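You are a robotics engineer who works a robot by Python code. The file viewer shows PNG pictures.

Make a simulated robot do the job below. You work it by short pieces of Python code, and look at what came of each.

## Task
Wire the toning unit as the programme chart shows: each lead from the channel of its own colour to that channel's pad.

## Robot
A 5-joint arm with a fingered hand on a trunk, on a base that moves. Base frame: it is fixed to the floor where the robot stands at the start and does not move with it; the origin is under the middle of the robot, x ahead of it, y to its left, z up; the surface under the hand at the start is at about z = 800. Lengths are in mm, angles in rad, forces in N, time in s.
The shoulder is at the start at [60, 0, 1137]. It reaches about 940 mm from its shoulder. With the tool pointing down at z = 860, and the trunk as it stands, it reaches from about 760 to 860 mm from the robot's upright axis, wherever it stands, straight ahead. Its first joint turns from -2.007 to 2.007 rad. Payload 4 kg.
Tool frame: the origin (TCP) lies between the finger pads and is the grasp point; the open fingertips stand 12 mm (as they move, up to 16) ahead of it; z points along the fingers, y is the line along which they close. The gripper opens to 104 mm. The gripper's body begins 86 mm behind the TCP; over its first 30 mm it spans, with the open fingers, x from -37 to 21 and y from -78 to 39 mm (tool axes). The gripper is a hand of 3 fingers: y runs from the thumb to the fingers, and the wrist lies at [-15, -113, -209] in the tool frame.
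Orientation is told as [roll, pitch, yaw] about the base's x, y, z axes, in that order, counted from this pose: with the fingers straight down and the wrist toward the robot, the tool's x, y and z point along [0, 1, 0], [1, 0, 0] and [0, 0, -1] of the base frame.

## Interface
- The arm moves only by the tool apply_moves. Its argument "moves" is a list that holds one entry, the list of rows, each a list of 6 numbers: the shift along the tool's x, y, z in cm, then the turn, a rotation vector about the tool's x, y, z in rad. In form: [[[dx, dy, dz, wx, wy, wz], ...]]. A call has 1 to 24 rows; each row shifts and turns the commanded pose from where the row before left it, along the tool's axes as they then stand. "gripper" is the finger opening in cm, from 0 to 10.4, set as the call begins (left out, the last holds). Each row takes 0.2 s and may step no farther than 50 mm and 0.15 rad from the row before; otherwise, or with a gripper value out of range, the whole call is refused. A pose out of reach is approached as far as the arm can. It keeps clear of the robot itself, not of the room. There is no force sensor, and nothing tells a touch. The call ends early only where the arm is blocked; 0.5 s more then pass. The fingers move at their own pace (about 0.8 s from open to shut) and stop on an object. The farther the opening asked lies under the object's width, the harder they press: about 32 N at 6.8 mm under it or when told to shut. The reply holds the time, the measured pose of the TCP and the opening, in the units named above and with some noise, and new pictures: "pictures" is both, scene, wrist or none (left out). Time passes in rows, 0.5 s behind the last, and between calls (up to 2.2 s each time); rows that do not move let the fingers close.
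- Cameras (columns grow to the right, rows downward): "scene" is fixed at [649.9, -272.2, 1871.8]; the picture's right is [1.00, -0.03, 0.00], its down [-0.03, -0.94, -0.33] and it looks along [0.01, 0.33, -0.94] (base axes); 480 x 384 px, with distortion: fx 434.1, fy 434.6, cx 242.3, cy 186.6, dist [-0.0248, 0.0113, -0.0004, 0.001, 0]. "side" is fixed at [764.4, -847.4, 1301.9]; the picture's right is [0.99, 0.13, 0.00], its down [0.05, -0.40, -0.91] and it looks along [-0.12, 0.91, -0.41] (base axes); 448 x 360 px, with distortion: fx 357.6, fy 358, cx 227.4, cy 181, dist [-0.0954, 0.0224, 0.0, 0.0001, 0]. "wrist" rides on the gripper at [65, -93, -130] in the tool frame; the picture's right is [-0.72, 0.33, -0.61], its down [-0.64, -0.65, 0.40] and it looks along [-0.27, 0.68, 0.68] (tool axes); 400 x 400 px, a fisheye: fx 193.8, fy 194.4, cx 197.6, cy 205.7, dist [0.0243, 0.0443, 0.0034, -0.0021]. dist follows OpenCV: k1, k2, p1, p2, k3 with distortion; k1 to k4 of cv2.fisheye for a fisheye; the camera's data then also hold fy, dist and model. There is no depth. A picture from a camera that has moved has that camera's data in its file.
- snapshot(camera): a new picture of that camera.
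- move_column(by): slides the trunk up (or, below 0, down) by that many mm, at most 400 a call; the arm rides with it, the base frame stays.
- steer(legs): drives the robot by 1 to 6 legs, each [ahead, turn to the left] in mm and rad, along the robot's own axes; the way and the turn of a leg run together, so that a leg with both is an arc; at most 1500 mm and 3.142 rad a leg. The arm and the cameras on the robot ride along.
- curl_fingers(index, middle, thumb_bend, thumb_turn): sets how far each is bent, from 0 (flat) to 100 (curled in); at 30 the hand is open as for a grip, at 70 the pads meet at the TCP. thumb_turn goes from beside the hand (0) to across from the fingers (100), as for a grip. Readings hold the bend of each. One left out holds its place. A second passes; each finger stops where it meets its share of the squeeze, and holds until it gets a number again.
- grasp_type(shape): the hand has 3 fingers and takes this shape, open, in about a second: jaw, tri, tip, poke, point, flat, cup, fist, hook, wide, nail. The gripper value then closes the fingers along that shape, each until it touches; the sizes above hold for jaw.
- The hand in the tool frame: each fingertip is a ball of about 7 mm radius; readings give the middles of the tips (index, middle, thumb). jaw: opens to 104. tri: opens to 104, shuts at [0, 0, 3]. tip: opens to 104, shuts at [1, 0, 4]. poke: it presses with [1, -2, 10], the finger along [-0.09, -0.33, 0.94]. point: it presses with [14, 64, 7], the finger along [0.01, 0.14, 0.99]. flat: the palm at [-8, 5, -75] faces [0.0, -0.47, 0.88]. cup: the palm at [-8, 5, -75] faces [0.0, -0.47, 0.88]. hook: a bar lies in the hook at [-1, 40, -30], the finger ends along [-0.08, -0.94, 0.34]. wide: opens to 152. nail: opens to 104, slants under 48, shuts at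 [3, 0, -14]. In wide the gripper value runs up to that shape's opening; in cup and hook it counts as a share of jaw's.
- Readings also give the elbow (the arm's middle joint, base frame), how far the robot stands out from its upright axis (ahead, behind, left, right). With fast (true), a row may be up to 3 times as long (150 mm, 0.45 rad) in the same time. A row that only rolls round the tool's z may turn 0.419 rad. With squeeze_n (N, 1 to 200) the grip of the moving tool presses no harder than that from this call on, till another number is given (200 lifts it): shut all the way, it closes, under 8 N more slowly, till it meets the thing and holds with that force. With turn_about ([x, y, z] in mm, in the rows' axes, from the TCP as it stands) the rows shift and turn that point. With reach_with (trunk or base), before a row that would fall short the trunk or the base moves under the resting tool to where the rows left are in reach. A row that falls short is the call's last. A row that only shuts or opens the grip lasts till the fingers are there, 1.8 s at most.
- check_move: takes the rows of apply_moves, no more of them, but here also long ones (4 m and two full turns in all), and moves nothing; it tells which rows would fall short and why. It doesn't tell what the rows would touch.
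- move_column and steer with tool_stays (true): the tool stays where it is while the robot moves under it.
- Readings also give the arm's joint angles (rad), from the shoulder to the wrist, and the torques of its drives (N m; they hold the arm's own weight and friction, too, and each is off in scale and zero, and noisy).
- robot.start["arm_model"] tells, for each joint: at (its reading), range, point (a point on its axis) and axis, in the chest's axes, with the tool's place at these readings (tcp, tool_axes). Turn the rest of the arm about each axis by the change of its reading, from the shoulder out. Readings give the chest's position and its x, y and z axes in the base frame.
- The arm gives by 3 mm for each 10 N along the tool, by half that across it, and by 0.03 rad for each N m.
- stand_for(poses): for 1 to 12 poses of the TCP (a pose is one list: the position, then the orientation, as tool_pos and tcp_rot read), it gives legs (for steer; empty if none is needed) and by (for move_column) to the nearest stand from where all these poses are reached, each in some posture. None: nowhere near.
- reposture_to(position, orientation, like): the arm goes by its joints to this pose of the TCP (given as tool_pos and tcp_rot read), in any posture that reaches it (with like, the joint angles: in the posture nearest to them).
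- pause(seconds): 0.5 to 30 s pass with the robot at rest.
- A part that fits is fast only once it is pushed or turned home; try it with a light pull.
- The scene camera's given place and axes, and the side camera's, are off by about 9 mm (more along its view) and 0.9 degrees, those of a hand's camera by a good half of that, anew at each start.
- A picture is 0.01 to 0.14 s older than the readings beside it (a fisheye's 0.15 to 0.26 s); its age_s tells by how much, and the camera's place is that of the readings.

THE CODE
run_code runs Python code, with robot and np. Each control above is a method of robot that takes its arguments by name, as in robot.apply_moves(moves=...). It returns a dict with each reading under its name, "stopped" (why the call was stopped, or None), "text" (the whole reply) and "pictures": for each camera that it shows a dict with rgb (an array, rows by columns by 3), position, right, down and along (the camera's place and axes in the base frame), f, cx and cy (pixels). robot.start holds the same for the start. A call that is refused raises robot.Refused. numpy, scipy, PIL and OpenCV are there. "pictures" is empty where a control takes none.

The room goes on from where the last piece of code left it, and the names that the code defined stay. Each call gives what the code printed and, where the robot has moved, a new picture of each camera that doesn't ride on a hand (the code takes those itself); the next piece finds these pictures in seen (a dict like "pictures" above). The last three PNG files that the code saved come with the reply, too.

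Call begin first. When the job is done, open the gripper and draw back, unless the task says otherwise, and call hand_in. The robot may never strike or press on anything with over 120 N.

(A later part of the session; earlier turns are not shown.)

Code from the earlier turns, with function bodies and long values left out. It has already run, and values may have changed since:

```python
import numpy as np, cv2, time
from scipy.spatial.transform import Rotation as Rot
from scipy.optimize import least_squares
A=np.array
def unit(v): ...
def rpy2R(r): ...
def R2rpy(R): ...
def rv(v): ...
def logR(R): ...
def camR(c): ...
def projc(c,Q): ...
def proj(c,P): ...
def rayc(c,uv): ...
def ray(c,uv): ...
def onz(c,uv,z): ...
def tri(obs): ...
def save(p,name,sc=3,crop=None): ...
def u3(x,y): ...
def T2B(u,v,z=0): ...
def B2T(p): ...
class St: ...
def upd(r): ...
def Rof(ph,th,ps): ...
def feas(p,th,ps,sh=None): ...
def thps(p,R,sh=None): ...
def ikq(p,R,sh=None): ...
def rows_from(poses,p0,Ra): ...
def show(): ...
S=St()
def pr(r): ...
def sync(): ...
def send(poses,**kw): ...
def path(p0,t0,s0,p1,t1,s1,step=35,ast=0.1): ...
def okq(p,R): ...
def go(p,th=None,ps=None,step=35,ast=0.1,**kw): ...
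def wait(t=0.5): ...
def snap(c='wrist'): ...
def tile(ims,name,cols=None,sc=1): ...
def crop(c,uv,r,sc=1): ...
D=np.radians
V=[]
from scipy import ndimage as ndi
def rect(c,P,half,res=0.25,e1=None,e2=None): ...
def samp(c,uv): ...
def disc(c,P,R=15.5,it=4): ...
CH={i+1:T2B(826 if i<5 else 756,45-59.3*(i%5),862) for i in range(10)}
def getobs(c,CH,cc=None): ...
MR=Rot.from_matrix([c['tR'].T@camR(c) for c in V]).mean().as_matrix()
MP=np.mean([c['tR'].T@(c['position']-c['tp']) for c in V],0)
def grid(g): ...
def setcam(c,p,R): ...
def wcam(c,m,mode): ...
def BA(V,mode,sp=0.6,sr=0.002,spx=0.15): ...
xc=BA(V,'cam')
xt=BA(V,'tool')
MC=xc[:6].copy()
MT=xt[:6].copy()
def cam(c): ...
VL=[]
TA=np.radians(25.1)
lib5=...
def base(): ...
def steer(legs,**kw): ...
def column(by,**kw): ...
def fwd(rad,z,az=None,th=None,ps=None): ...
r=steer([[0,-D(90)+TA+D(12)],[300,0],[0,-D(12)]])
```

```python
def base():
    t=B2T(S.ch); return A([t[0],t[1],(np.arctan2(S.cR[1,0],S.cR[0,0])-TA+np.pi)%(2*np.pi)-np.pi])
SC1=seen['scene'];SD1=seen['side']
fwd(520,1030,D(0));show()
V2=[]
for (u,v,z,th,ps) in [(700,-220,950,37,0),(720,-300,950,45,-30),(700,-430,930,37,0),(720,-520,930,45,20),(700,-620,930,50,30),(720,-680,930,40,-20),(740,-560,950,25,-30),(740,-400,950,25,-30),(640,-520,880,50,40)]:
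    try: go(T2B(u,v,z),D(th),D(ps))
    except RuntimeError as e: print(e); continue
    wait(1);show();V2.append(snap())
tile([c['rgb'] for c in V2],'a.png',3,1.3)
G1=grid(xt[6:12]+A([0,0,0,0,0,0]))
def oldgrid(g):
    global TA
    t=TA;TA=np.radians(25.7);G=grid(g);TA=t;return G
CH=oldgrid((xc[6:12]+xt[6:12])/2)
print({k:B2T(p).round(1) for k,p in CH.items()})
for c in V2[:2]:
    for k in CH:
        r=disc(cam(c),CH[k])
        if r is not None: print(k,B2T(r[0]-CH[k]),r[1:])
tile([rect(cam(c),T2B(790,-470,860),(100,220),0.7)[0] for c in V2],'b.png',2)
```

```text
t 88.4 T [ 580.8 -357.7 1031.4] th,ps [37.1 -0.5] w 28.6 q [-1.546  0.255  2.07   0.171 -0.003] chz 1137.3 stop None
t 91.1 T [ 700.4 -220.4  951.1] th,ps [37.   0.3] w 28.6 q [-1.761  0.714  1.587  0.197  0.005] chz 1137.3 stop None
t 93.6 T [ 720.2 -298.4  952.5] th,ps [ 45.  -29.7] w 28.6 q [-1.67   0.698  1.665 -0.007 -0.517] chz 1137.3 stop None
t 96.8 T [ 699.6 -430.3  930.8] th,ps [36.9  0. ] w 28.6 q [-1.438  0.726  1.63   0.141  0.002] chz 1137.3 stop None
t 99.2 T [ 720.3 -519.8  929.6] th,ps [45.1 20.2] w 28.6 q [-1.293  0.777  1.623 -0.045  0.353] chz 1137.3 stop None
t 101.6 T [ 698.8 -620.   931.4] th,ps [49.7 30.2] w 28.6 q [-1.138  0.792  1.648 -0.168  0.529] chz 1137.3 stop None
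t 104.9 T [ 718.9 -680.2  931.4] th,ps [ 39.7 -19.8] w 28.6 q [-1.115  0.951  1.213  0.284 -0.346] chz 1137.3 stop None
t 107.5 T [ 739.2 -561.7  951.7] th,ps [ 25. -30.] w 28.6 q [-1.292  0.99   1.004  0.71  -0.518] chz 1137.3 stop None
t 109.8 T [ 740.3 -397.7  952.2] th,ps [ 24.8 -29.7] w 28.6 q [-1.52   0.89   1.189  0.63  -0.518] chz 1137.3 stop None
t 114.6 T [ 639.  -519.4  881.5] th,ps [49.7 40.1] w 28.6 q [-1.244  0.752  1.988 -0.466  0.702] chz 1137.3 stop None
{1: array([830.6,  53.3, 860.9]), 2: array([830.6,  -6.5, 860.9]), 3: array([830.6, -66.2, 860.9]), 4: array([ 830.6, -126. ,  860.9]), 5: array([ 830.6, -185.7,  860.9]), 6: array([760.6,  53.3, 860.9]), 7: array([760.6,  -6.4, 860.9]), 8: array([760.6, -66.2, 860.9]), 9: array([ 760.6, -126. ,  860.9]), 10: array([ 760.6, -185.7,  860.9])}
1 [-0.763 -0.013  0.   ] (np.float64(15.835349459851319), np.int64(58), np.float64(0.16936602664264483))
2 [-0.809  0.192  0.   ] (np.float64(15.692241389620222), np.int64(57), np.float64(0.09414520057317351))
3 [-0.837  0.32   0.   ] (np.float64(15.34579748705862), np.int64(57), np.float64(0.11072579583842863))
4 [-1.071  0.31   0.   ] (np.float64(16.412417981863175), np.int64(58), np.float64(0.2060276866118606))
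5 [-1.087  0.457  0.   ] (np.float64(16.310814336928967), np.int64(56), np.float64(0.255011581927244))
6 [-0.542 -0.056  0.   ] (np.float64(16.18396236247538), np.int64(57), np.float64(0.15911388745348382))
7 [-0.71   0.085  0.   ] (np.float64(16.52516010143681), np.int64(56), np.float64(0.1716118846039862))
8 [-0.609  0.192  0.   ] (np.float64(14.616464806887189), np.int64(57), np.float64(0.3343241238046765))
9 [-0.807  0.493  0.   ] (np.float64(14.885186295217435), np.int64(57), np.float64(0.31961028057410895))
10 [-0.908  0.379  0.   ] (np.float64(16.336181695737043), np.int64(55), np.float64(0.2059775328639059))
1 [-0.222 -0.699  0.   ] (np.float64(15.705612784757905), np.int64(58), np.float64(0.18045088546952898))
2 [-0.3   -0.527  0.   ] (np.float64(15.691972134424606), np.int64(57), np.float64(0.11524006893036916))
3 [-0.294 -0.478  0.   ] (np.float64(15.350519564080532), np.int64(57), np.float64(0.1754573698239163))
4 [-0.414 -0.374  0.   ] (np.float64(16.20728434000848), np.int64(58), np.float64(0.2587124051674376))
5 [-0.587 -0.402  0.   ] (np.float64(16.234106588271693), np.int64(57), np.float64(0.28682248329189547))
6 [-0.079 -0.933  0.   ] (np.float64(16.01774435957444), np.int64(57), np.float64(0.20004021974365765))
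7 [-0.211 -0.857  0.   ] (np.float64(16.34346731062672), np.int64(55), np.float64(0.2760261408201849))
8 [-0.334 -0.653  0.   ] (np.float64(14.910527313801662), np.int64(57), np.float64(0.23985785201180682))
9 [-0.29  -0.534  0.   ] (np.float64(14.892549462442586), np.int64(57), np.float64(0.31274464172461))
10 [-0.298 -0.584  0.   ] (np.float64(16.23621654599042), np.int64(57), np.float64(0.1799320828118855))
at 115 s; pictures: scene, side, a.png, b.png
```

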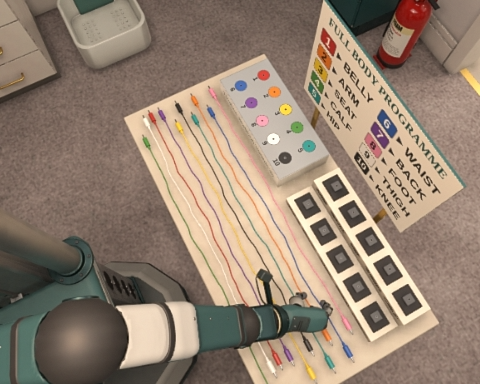

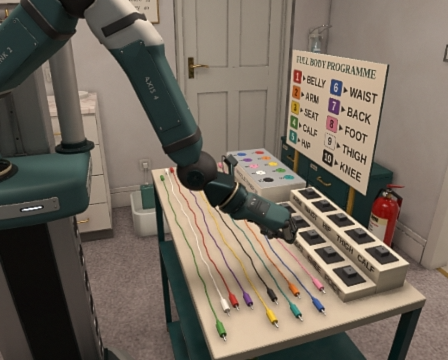

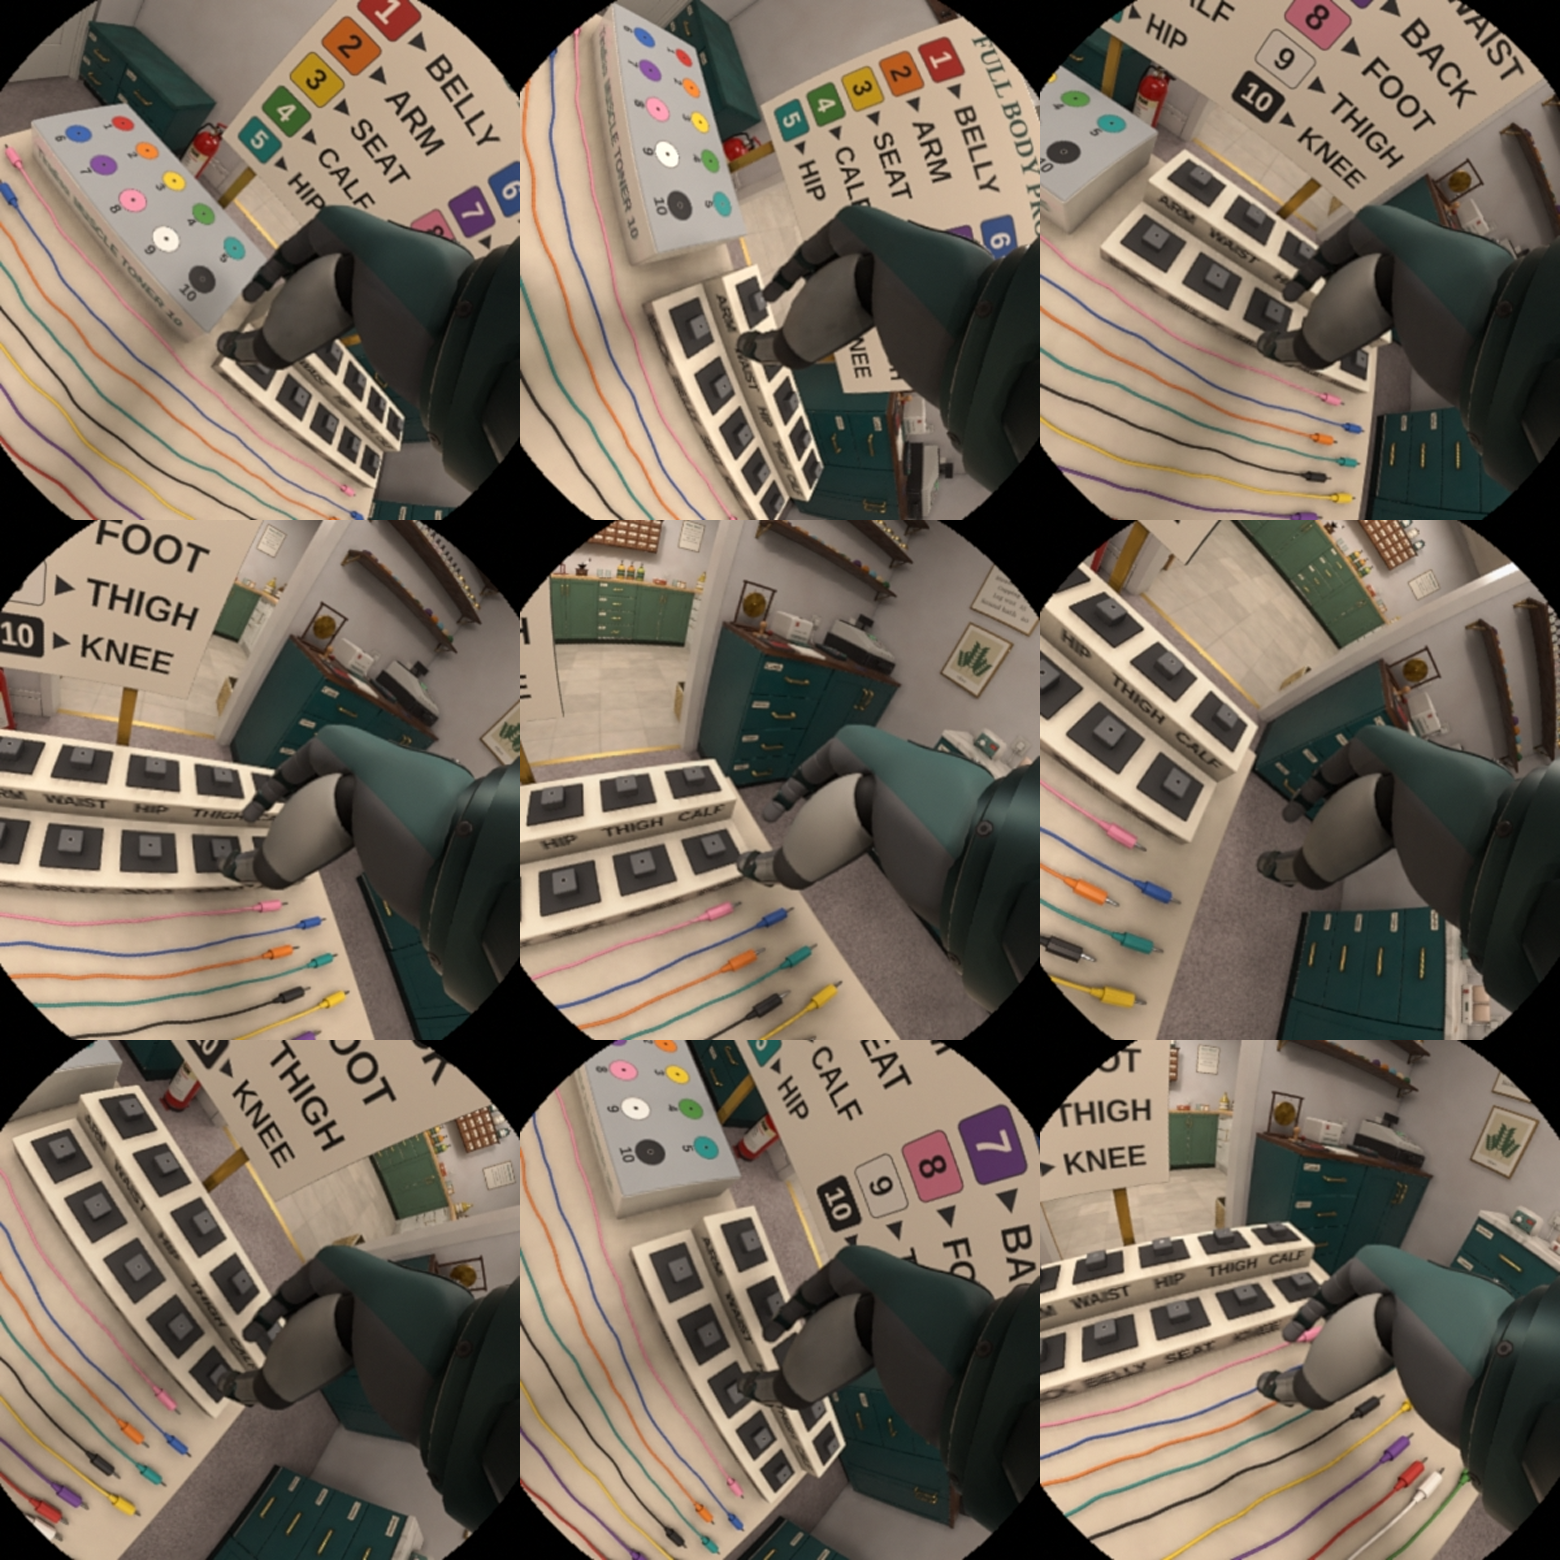

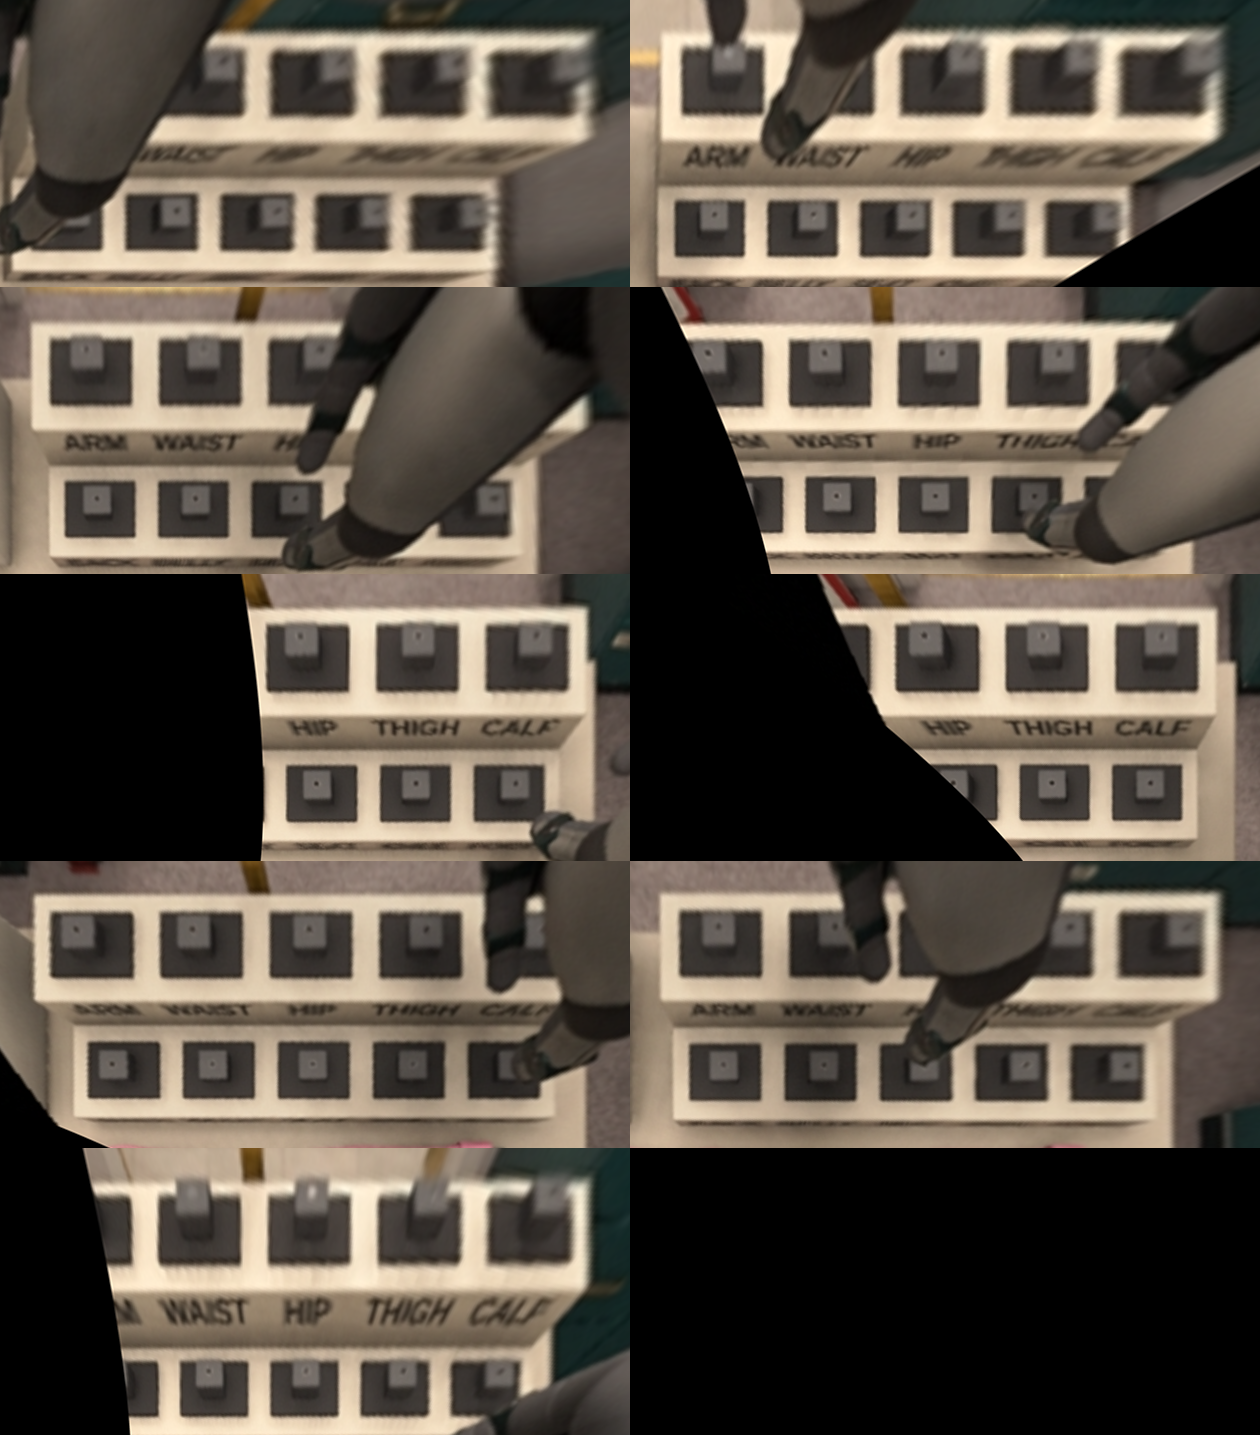

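```python
PN=['ARM','WAIST','HIP','THIGH','CALF','BACK','BELLY','SEAT','KNEE','FOOT']
def b2p(x,y,tx,ty):
    return T2B(790+100-(y-287*ty)*0.7,-470+220-(x-630*tx)*0.7,860)
for nm,l in {'HIP':[(3,941,352),(4,301,636),(5,924,636),(6,309,929)],'SEAT':[(3,935,496),(4,316,783),(6,312,1064),(8,305,1372)],'FOOT':[(4,515,783),(5,1150,783)],'BACK':[(2,97,498),(6,112,1064),(7,723,1064),(1,714,214)],'ARM':[(2,86,350),(6,77,929),(7,717,926)],'CALF':[(4,535,635),(5,1161,636)]}.items():
    P,e=tri([(cam(V2[i]),proj(cam(V2[i]),b2p(x,y,i%2,i//2))[0]) for i,x,y in l]);print(nm,B2T(P),np.round(e,2))
```

```text
HIP [ 829.596 -466.265  875.816] [0.62 0.06 0.45 0.94]
SEAT [ 754.553 -465.969  840.001] [0.6  0.68 1.   0.38]
FOOT [ 754.898 -618.09   839.877] [0.17 0.2 ]
BACK [ 755.763 -313.97   839.546] [0.59 0.67 0.72 0.69]
ARM [ 834.528 -312.307  870.848] [0.37 0.24 0.52]
CALF [ 832.901 -618.587  873.02 ] [0.2  0.23]
at 115 s; pictures: none, as the robot has not moved
```

```python
PD={n:T2B(833 if i<5 else 755,-314-76*(i%5),872 if i<5 else 840) for i,n in enumerate(PN)}
ims=[]
for c in V2[2:]:
    for n in PN:
        im=rect(cam(c),PD[n],18,0.25)[0]; im=np.clip((im.astype(float)-20)*2,0,255).astype(np.uint8)
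        im[72,:8]=im[72,-8:]=im[:8,72]=im[-8:,72]=(255,0,0); ims.append(im)
tile(ims,'a.png',10)
```

```text
at 115 s; pictures: a.png
```

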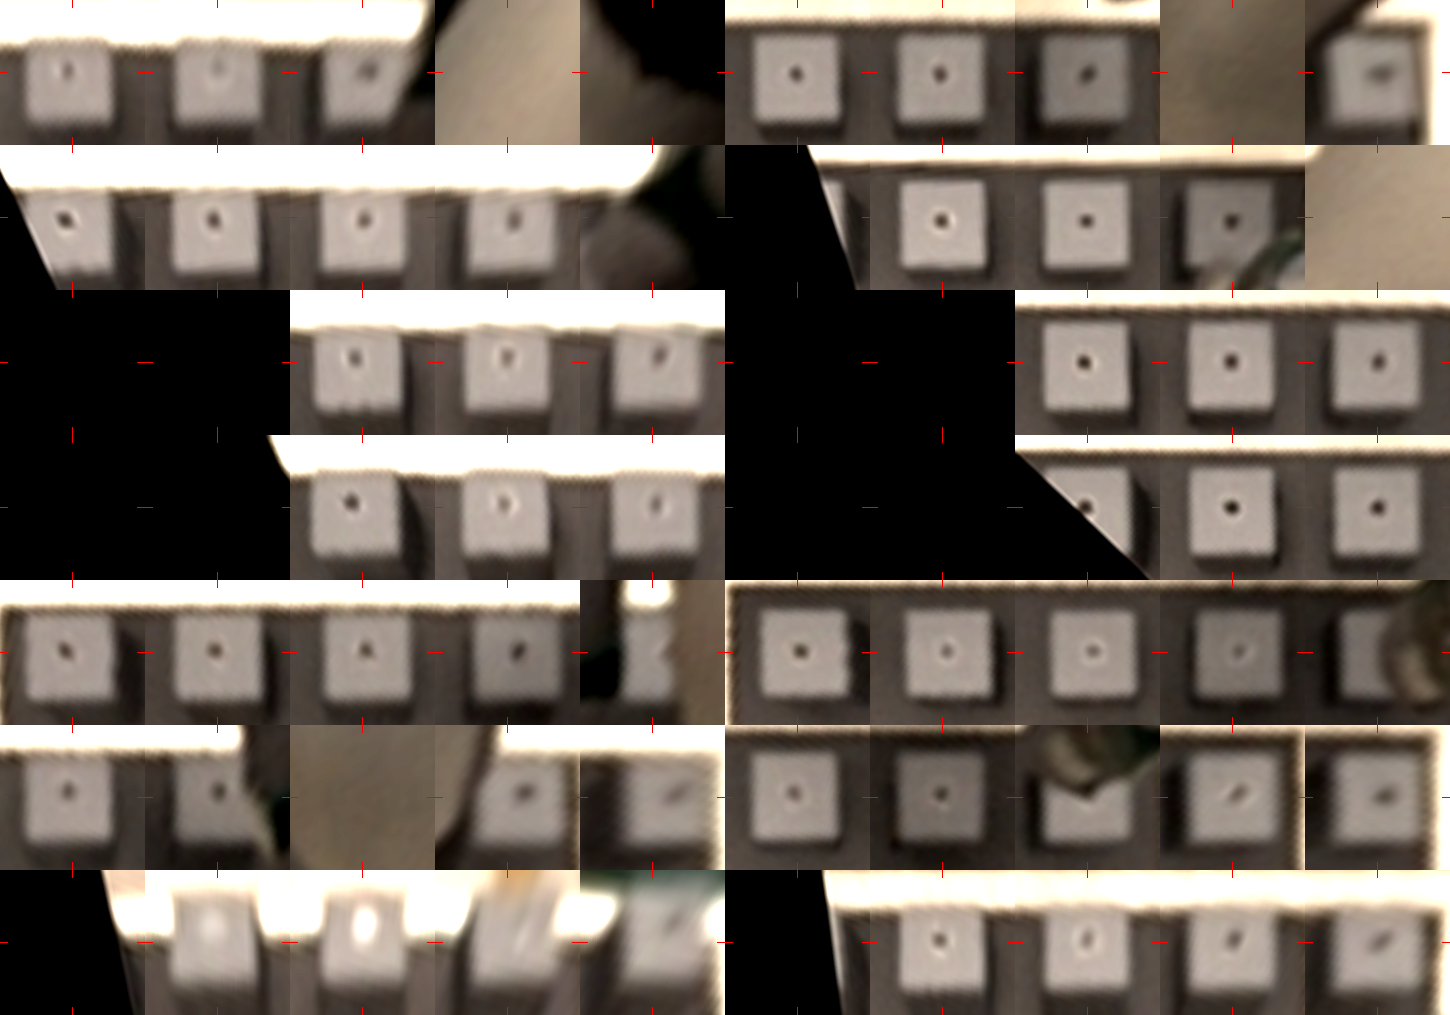

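```python
def dot(c,P,rad=3.5):
    im,G=rect(c,P,9,0.25); g=im.astype(float).mean(2)
    if g.min()<3: return None
    b=ndi.gaussian_filter(g,5); d=np.linalg.norm(G-P,axis=2)
    i=np.unravel_index(np.argmin(np.where(d<rad,b,1e9)),g.shape); Q=G[i]
    for k in range(4):
        d=np.linalg.norm(G-Q,axis=2); ring=g[(d>4.5)&(d<6.5)]; bg=np.median(ring)
        w=np.clip(bg-g-0.05*bg,0,None)*(d<3.8)
        if w.sum()==0: return None
        Q=(G*w[...,None]).sum((0,1))/w.sum()
    con=(bg-g[d<1].mean())/bg
    if con<0.2 or ring.std()>0.07*bg: return None
    return Q,con
def padgrid(g):
    out={}
    for i,n in enumerate(PN):
        a=g[4]*(1 if i<5 else 0); b=g[5]*(2-i%5)
        out[n]=T2B(g[0]+a*np.cos(g[3])-b*np.sin(g[3]),g[1]+a*np.sin(g[3])+b*np.cos(g[3]),g[2]+(g[6] if i<5 else 0))
    return out
ALL=V+VL+V2
for c in ALL:
    cc=cam(c); c['obs']=getobs(c,CH,cc)
    for n in PN:
        if np.linalg.norm(PD[n]-cc['position'])>330: continue
        r=dot(cc,PD[n])
        if r is not None: c['obs'][n]=proj(cc,r[0])[0]
print([len(c['obs']) for c in ALL])
def BA2(V):
    V=[c for c in V if len(c['obs'])>=2]
    def f(x):
        G=grid(np.r_[x[6:10],70,60]); G.update(padgrid(x[10:17])); res=[]; pri=[]
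        for i,c in enumerate(V):
            e=x[17+6*i:23+6*i]; a=wcam(c,x[:6],'cam'); b=wcam(c,x[:6],'tool'); Ra=camR(a); Rb=camR(b)
            cc=setcam(c,a['position']+e[:3],rv(e[3:])@Ra)
            ks=list(c['obs']); w=A([0.25 if isinstance(k,str) else 0.08 for k in ks])[:,None]
            res.append(((proj(cc,A([G[k] for k in ks]))-A([c['obs'][k] for k in ks]))/w).ravel())
            Rc=camR(cc); Rt=Rc@rv(x[3:6]).T@MR.T; pt=cc['position']-Rc@rv(x[3:6]).T@x[:3]-Rt@MP
            pri.append(np.r_[e[:3]/0.5,e[3:]/0.0015,(pt-c['tp'])/0.5,logR(Rt@c['tR'].T)/0.0015])
        return np.concatenate(res+pri)
    x0=np.r_[MC,795.6,-66.2,860.5,0,755,-466,840,0,78,76,33,np.zeros(6*len(V))]
    r=least_squares(f,x0,x_scale='jac',loss='soft_l1',f_scale=2); n=sum(len(c['obs']) for c in V)*2
    sd=np.sqrt(np.diag(np.linalg.inv(r.jac.T@r.jac)))
    print('m',r.x[:3],r.x[3:6]*1000,'g',r.x[6:10],r.x[10:17],'px',np.std(r.fun[:n]),'\nsd',sd[:3],sd[3:6]*1000,sd[6:17])
    pr_=r.fun[n:].reshape(-1,12)*A(([.5]*3+[1.5]*3)*2);print(pr_.round(1));print(pr_.std(0))
    return r.x
x2=BA2(ALL)
```

```text
[10, 9, 9, 5, 8, 6, 10, 7, 9, 2, 6, 3, 10, 12, 7, 6, 6, 5, 7, 10, 4]
m [ 6.786  0.722 -3.556] [-3.128 -2.099 15.854] g [795.959 -65.864 860.08   -0.002] [ 754.469 -465.674  841.473   -0.002   75.236   75.941   34.885] px 0.6180168348346456 
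sd [0.226 0.219 0.43 ] [0.591 0.51  0.492] [0.299 0.203 0.367 0.001 0.392 0.252 0.473 0.001 0.301 0.097 0.345]
[[-0.1 -0.2  0.7  1.6 -0.6  0.4 -0.3 -0.6  0.8 -0.2  1.2 -1.3]
 [-0.2 -0.8  0.2 -1.6  1.8  0.8  0.3  0.2  0.5  0.1  0.2 -0.7]
 [-0.6  0.5  0.3  1.  -0.8  0.6 -1.1 -0.4  0.5 -1.7  0.1  2.2]
 [-0.4  0.1 -0.7 -0.5  0.8 -0.1  0.3  0.4 -0.8 -0.3  2.5 -1.1]
 [-0.1  0.7  0.3 -0.1  1.5  0.2 -0.6  0.2  0.2  0.6  0.   1.7]
 [-0.1  0.5 -0.6  1.7 -1.   0.1  0.7  0.2 -0.4  0.9  2.2  1.3]
 [-0.2 -0.1 -0.4 -2.2 -1.4  0.4 -0.1 -0.1 -0.  -0.  -0.4  0.6]
 [ 0.5  0.4 -1.9  0.1  1.5 -2.3  1.1  0.6 -0.2 -0.2  0.8 -2. ]
 [ 0.1  0.4  0.6  1.9  0.7 -0.7 -0.4 -0.5 -0.2 -1.   0.6 -1. ]
 [-0.5 -0.3 -0.3 -1.1  0.4 -1.  -0.3  0.2 -0.3  0.1  0.7  0.8]
 [ 0.5  0.8  1.1  1.7 -0.4 -1.5 -0.1 -0.9 -1.   0.1  0.3  0.4]
 [ 1.1  0.6 -1.1  0.2  1.8  0.8 -1.   0.3  0.3  0.7 -0.7 -0.9]
 [ 0.3 -0.8  0.3  0.  -1.2  0.8  0.5 -0.4  0.4 -0.8  0.2 -0.4]
 [-0.8 -0.3  0.3 -0.5  0.4  0.1  0.7 -0.3  0.1  0.8  0.6  1.5]
 [ 0.7 -0.7  0.7  0.8 -1.1 -0.3  0.2  0.4  0.4 -0.4 -1.1 -0.6]
 [ 1.3  0.4  0.5 -0.2 -2.1  0.2 -0.2 -0.3  0.1  1.  -0.4  0.2]
 [ 0.1  0.2 -0.4 -0.3  0.3 -0.8  0.1 -0.8 -0.2  0.1  0.2  0. ]
 [ 0.1  0.   0.3 -0.2 -0.3 -0.1 -0.2 -0.1 -0.3 -0.3 -0.2  0.4]
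 [-0.5  0.4  0.6 -0.3  1.6  1.7 -0.6  1.5 -0.6  1.9 -0.2 -0.1]
 [ 0.7  0.  -0.8  0.7  0.4  0.5 -0.4 -1.4 -0.1 -1.4 -0.5  0.3]
 [-0.  -0.5 -0.2 -0.3 -0.2 -0.3  0.2  0.3  0.1 -0.7  0.3 -0. ]]
[0.546 0.472 0.706 1.049 1.118 0.86  0.542 0.595 0.445 0.832 0.845 1.037]
at 115 s; pictures: none, as the robot has not moved
```

```python
MC=x2[:6].copy();MT=x2[:6].copy()
CH=grid(np.r_[x2[6:10],70,60]);PD=padgrid(x2[10:17])
go(T2B(560,-520,1060),D(45),0)
upd(robot.apply_moves(moves=[[[0]*6]],gripper=2.4))
HV=[]
for (u,v,z,th,ps) in [(450,-760,1100,37,0),(450,-760,1100,40,-50),(450,-760,1100,40,-100),(450,-760,1100,50,-150),(470,-740,1130,90,-90),(470,-740,1130,90,-30),(470,-740,1130,90,30),(470,-740,1130,90,90),(450,-760,1100,50,140),(450,-760,1100,40,90),(450,-760,1100,37,45),(400,-740,1080,5,30)]:
    try: go(T2B(u,v,z),D(th),D(ps),ast=0.14)
    except RuntimeError as e: print(e); continue
    wait(1);show();c=snap('side');c['tips']=A(S.r['fingertips']);HV.append(c)
tile([c['rgb'] for c in HV],'a.png',4,1)
```

```text
t 120.7 T [ 448.7 -760.  1100.9] th,ps [36.9 -0.2] w 21.4 q [-0.744  0.255  1.84   0.405 -0.003] chz 1137.3 stop None
t 123.5 T [ 448.9 -759.3 1100.7] th,ps [ 40.  -50.1] w 21.4 q [-0.803  0.23   1.895  0.318 -0.873] chz 1137.3 stop None
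t 126.4 T [ 448.9 -759.5 1101.3] th,ps [ 39.8 -99.8] w 21.4 q [-0.838  0.197  1.988  0.26  -1.742] chz 1137.3 stop None
t 129.2 T [ 450.6 -759.2 1101. ] th,ps [  49.9 -149.9] w 21.4 q [-0.827  0.164  2.213 -0.108 -2.616] chz 1137.3 stop None
t 132.4 T [ 469.3 -740.8 1132.8] th,ps [ 89.9 -90. ] w 21.4 q [-0.885  0.298  2.391 -1.119 -1.569] chz 1137.3 stop None
t 135.3 T [ 469.4 -741.  1132.5] th,ps [ 89.9 -29.9] w 21.4 q [-0.829  0.236  2.382 -1.044 -0.522] chz 1137.3 stop None
t 138.3 T [ 470.  -739.9 1131.1] th,ps [89.7 30. ] w 21.4 q [-0.766  0.274  2.388 -1.086  0.525] chz 1137.3 stop None
t 141.2 T [ 470.1 -740.2 1130. ] th,ps [89.6 89.8] w 21.4 q [-0.759  0.394  2.389 -1.208  1.569] chz 1137.3 stop None
t 144.1 T [ 449.7 -759.6 1101.9] th,ps [ 49.9 139.9] w 21.4 q [-0.75   0.166  2.251 -0.147  2.442] chz 1137.3 stop None
t 147.0 T [ 450.5 -759.2 1100.5] th,ps [39.6 90.3] w 21.4 q [-0.709  0.178  2.066  0.206  1.574] chz 1137.3 stop None
t 149.6 T [ 449.8 -759.1 1102.9] th,ps [36.6 45.2] w 21.4 q [-0.707  0.225  1.918  0.358  0.787] chz 1137.3 stop None
t 152.0 T [ 400.  -738.9 1082. ] th,ps [ 4.9 30.2] w 21.4 q [-0.668  0.426  1.567  1.061  0.525] chz 1137.3 stop None
at 152 s; pictures: scene, side, a.png
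```

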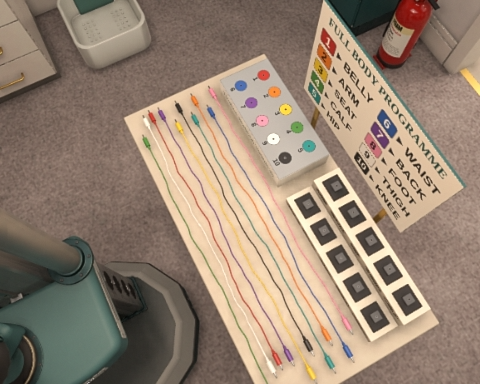

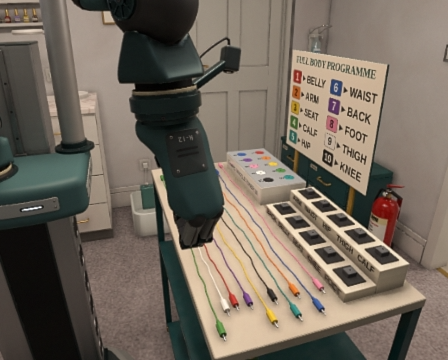

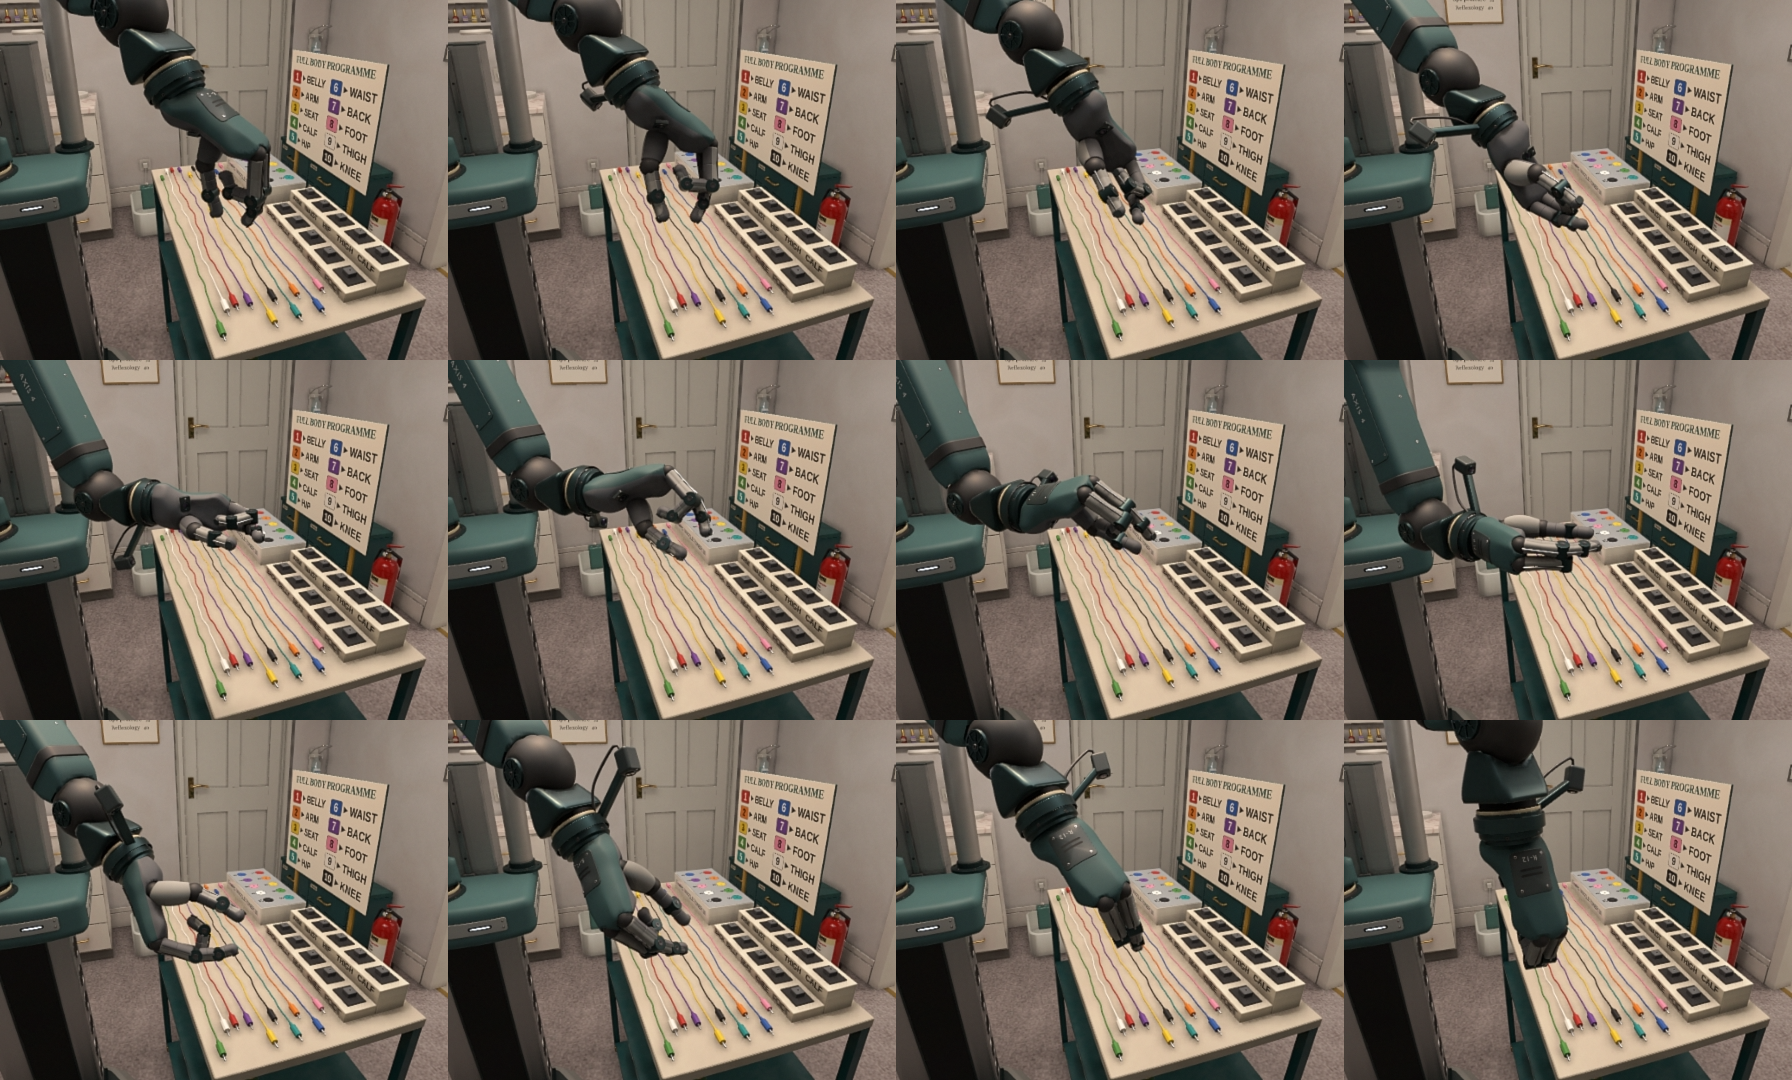

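```python
def mark(im,c,Ps,cen,r,sc,col=(0,255,0)):
    for P in Ps:
        q=(proj(c,P)[0]-A(cen)+r)*sc-0.5
        cv2.circle(im,(int(round(q[0])),int(round(q[1]))),2,col,-1)
    return im
ims=[]
for c in HV:
    cen=proj(c,c['tp'])[0].round();im=crop(c,cen,40,5)
    im=np.clip(255*(im/255.)**0.6,0,255).astype(np.uint8)
    ims.append(mark(im,c,[c['tp']+c['tR']@t for t in c['tips'][[0,2]]],cen,40,5))
tile(ims,'a.png',4)
im=crop(SD1,(310,215),90,8);mark(im,SD1,list(CH.values())+list(PD.values()),(310,215),90,8);save(im,'b.png',1)
```

```text
at 152 s; pictures: a.png, b.png
```

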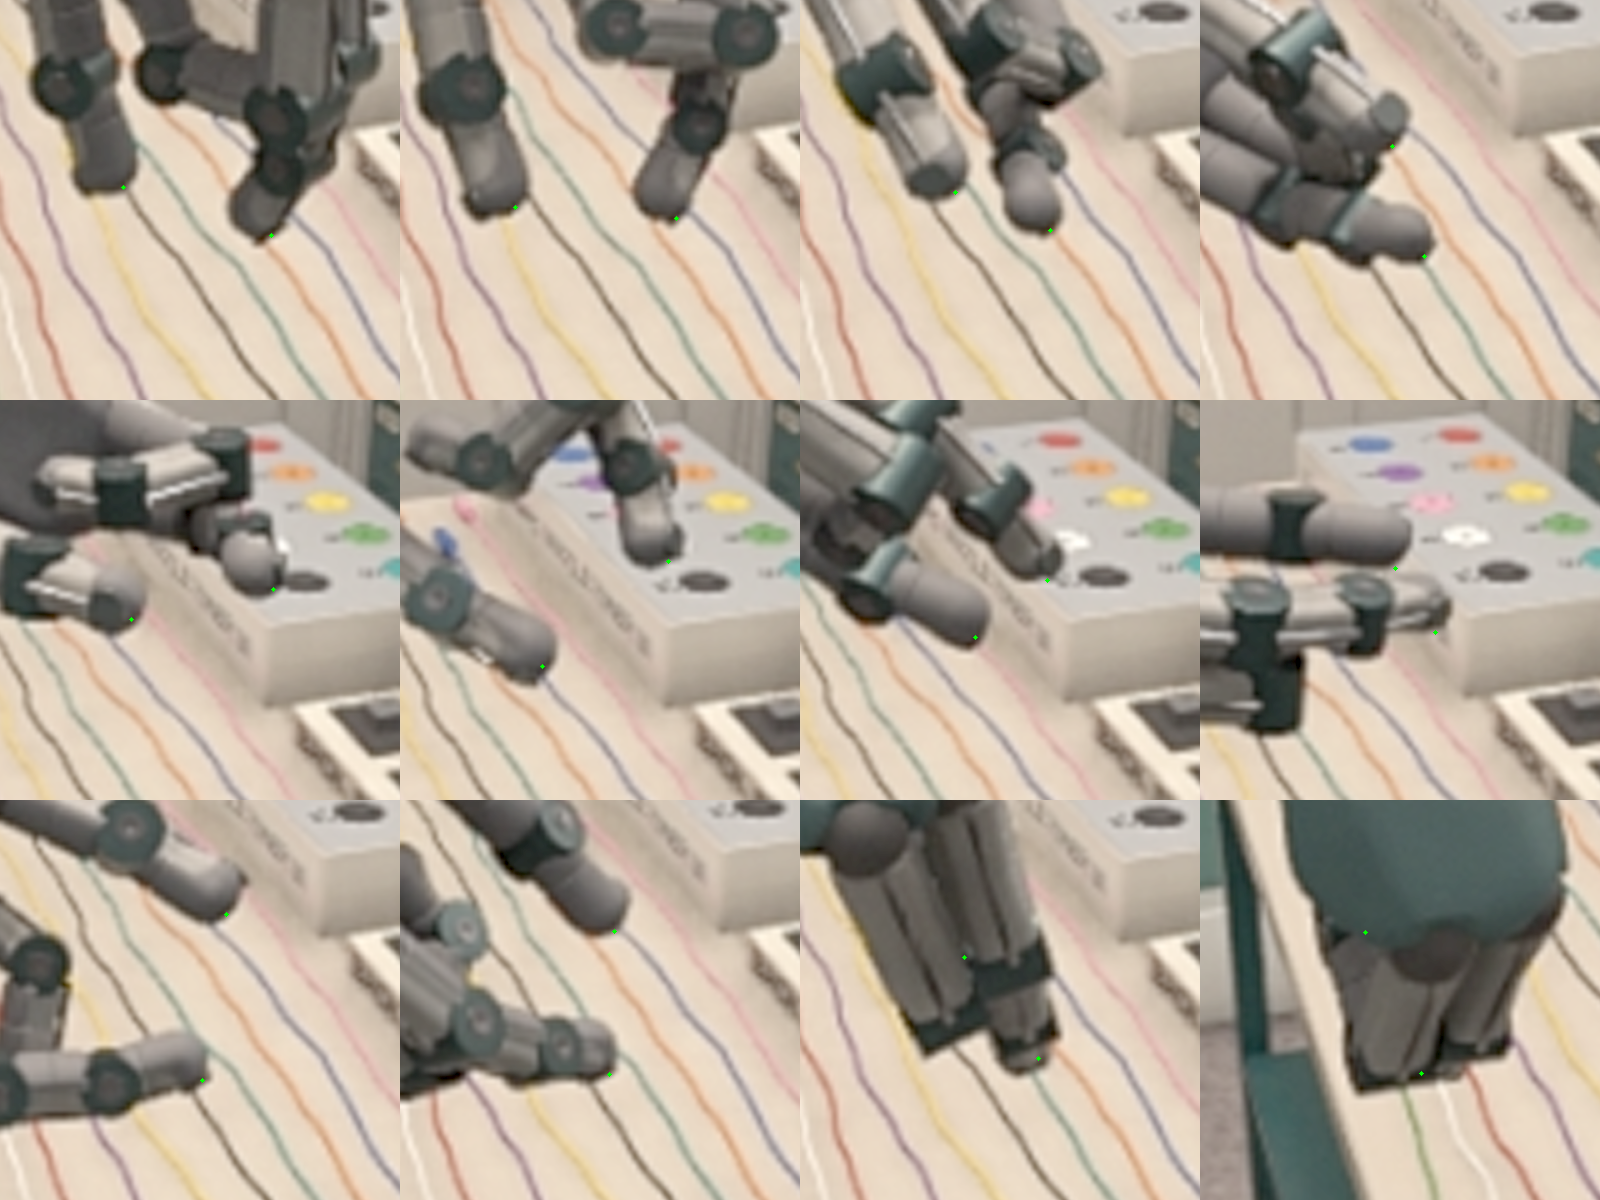

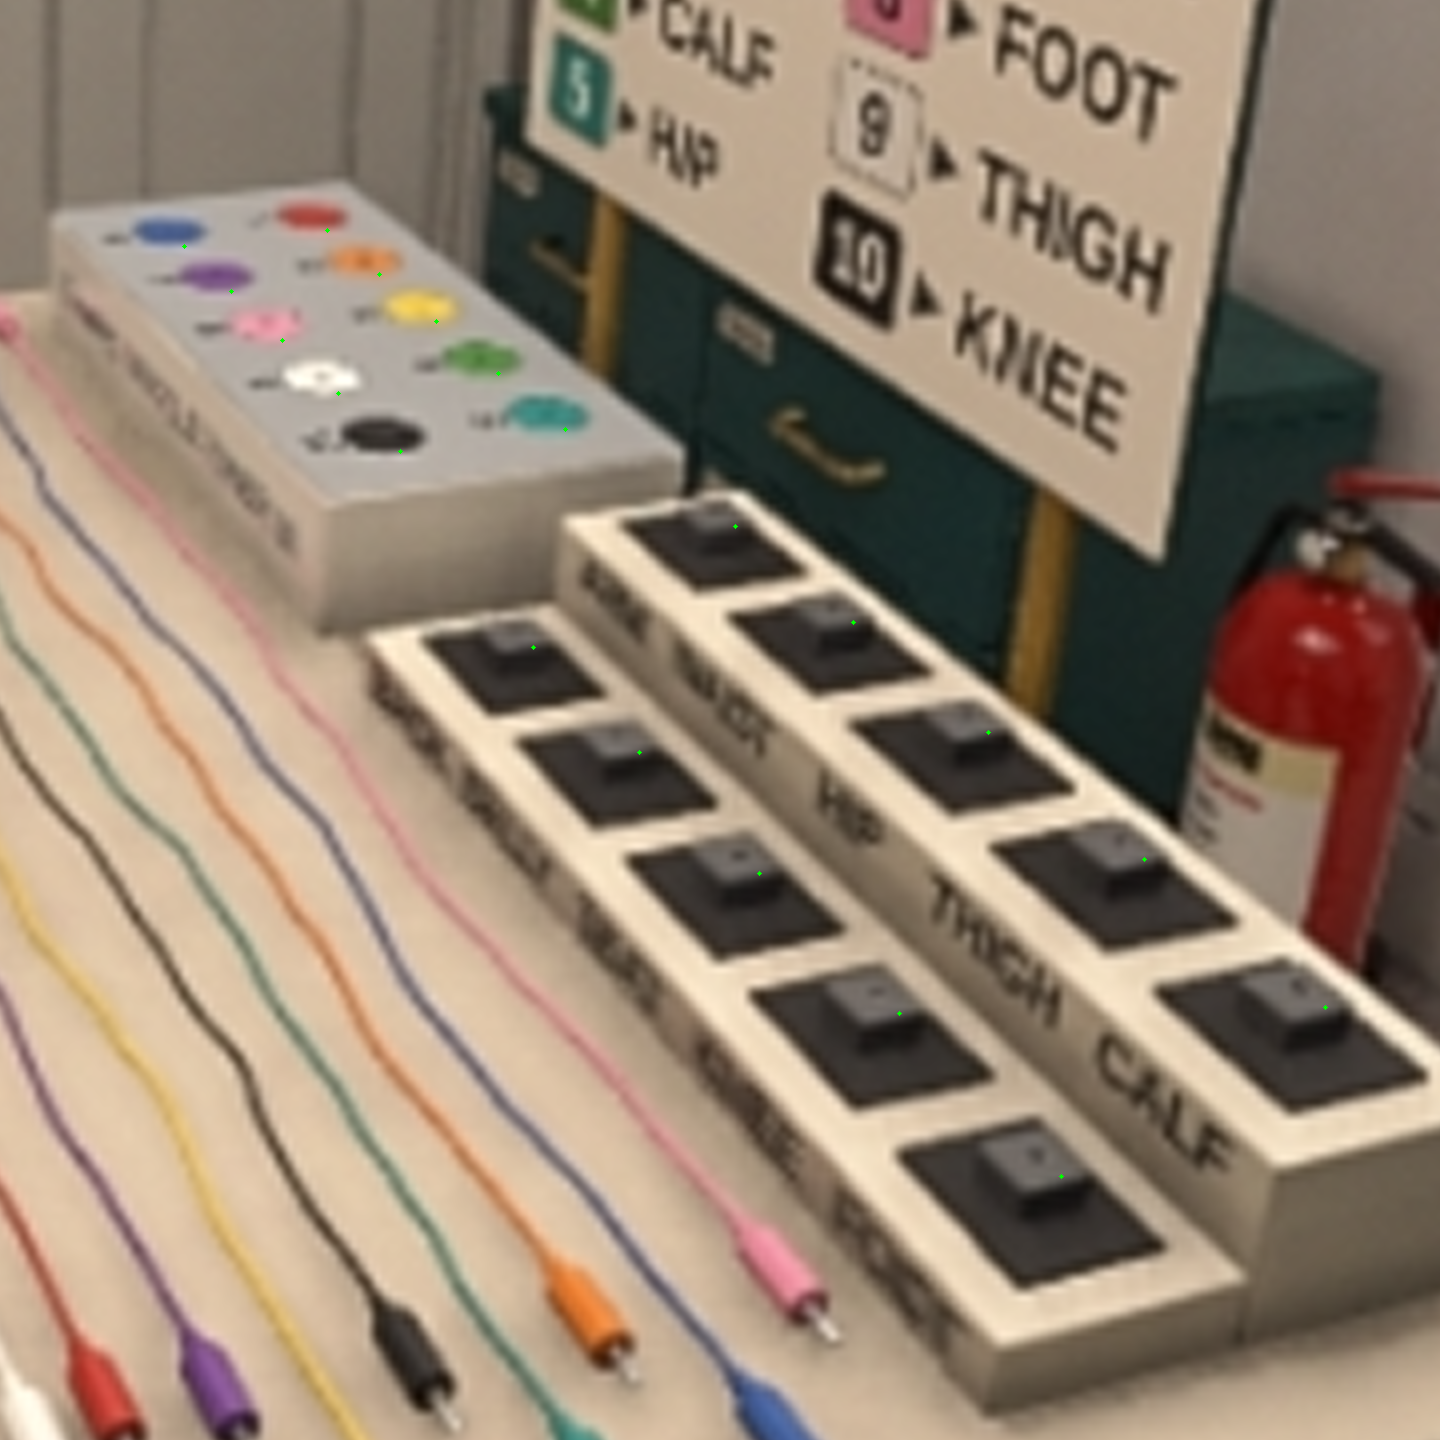

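```python
def uncrop(x,y,cen,r,sc): return A(cen)-r+(A([x,y])+0.5)/sc
cl={1:(312,216),2:(364,260),3:(420,307),4:(482,357),5:(547,413),6:(169,231),7:(216,276),8:(266,325),9:(322,378),10:(384,436),'SEAT':(738,855),'KNEE':(876,992),'FOOT':(1036,1156),'CALF':(1300,986),'THIGH':(1121,840),'HIP':(967,714)}
SK={**CH,**PD}
OB=[(SK[k],uncrop(*xy,(310,215),90,8),0.25) for k,xy in cl.items()]
tc={0:((258,208),(106,164)),1:((661,190),(497,184)),2:((1032,203),(936,167)),4:((252,563),(114,596)),5:((650,533),(522,648)),7:((1422,607),(1381,534)),8:((181,1056),(212,889))}
for i,(a,b) in tc.items():
    c=HV[i];cen=proj(c,c['tp'])[0].round()
    for t,xy in ((c['tips'][0],a),(c['tips'][2],b)): OB.append((c['tp']+c['tR']@t,uncrop(xy[0]-400*(i%4),xy[1]-400*(i//4),cen,40,5),0.8))
def fitcam(c0,OB):
    def mk(x): return setcam(c0,c0['position']+x[:3],rv(x[3:])@camR(c0))
    f=lambda x: np.r_[((proj(mk(x),A([o[0] for o in OB]))-A([o[1] for o in OB]))/A([o[2] for o in OB])[:,None]).ravel(),x[:3]/10,x[3:]/.016]
    r=least_squares(f,np.zeros(6),x_scale='jac');print(r.x,(r.fun[:-6].reshape(-1,2)*A([o[2] for o in OB])[:,None]).round(1).T);return mk(r.x)
SIDE=fitcam(SD1,OB)
OBS=[]
for k in CH:
    r=disc(SC1,CH[k]); 
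    if r is not None: OBS.append((CH[k],proj(SC1,r[0])[0],0.1))
for k,xy in {'ARM':(1010,557),'WAIST':(1061,637),'HIP':(1114,720),'THIGH':(1169,807),'CALF':(1228,898),'BACK':(925,612),'BELLY':(972,692),'SEAT':(1022,775),'KNEE':(1074,861),'FOOT':(1130,951)}.items(): OBS.append((PD[k],u3(*xy),0.3))
SCENE=fitcam(SC1,OBS)
def side(c): return setcam(c,SIDE['position'],camR(SIDE))
def scene(c): return setcam(c,SCENE['position'],camR(SCENE))
for i,c in enumerate(HV): print(i,c['tR'].T@unit(c['tp']-SIDE['position']))
def toolview(c,ax,off=0):
    R=c['tR']; e2=R[:,1] if ax==0 else R[:,0]
    P=c['tp']+R@A([0,0,-70.])+R[:,ax]*off
    im,G=rect(side(c),P,(100,120),0.3,-R[:,2],-e2); im=np.clip(255*(im/255.)**0.6,0,255).astype(np.uint8)
    for k in range(-160,40,20):
        y=int((k+170)/0.3);cv2.line(im,(0,y),(900,y),(0,255,255) if k==0 else (0,120,255),1);cv2.putText(im,str(k),(2,y-2),0,0.4,(255,0,0))
    for k in range(-120,120,20):
        x=int((k+120)/0.3);cv2.line(im,(x,0),(x,900),(0,255,255) if k==0 else (0,120,255),1);cv2.putText(im,str(k),(x+2,12),0,0.4,(255,0,0))
    return im
tile([toolview(HV[1],0),toolview(HV[8],0),toolview(HV[11],1,30),toolview(HV[10],1,30)],'a.png',2)
```

```text
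[ 2.54  -2.776 -4.302 -0.001 -0.006 -0.002] [[-0.  -0.  -0.  -0.1  0.1 -0.  -0.   0.1  0.  -0.2  0.   0.   0.1  0.   0.   0.  -1.  -0.  -0.5  0.1  0.1  0.2  0.8  0.1  0.2  0.8 -0.8 -0.5  0.6 -0.7]
 [ 0.1 -0.  -0.   0.1  0.1  0.1 -0.  -0.1 -0.1 -0.1 -0.1  0.1 -0.2  0.1  0.   0.   0.3 -0.4  0.5 -0.7  0.5 -0.4  0.5 -0.5  0.8 -1.4 -0.1  2.1 -0.3 -0.1]]
[ 1.59  -6.871 -5.16   0.005  0.011 -0.014] [[ 0.   0.  -0.1  0.1 -0.   0.   0.  -0.1  0.1 -0.1  0.   0.   0.1  0.3 -0.1 -0.3  0.1  0.1  0.2 -0.2]
 [ 0.  -0.1 -0.   0.1  0.  -0.   0.1 -0.2  0.1  0.  -0.  -0.1  0.1  0.1  0.1 -0.1 -0.3 -0.3 -0.2 -0.1]]
0 [ 0.767 -0.42   0.485]
1 [ 0.967  0.254 -0.03 ]
2 [ 0.432  0.8   -0.416]
3 [-0.394  0.759 -0.519]
4 [ 0.399  0.516 -0.758]
5 [ 0.937 -0.143 -0.319]
6 [ 0.514 -0.845  0.145]
7 [-0.404 -0.897  0.181]
8 [-1.    -0.011  0.   ]
9 [-0.655 -0.546  0.523]
10 [ 0.073 -0.72   0.69 ]
11 [ 0.25  -0.403  0.88 ]
at 152 s; pictures: a.png
```

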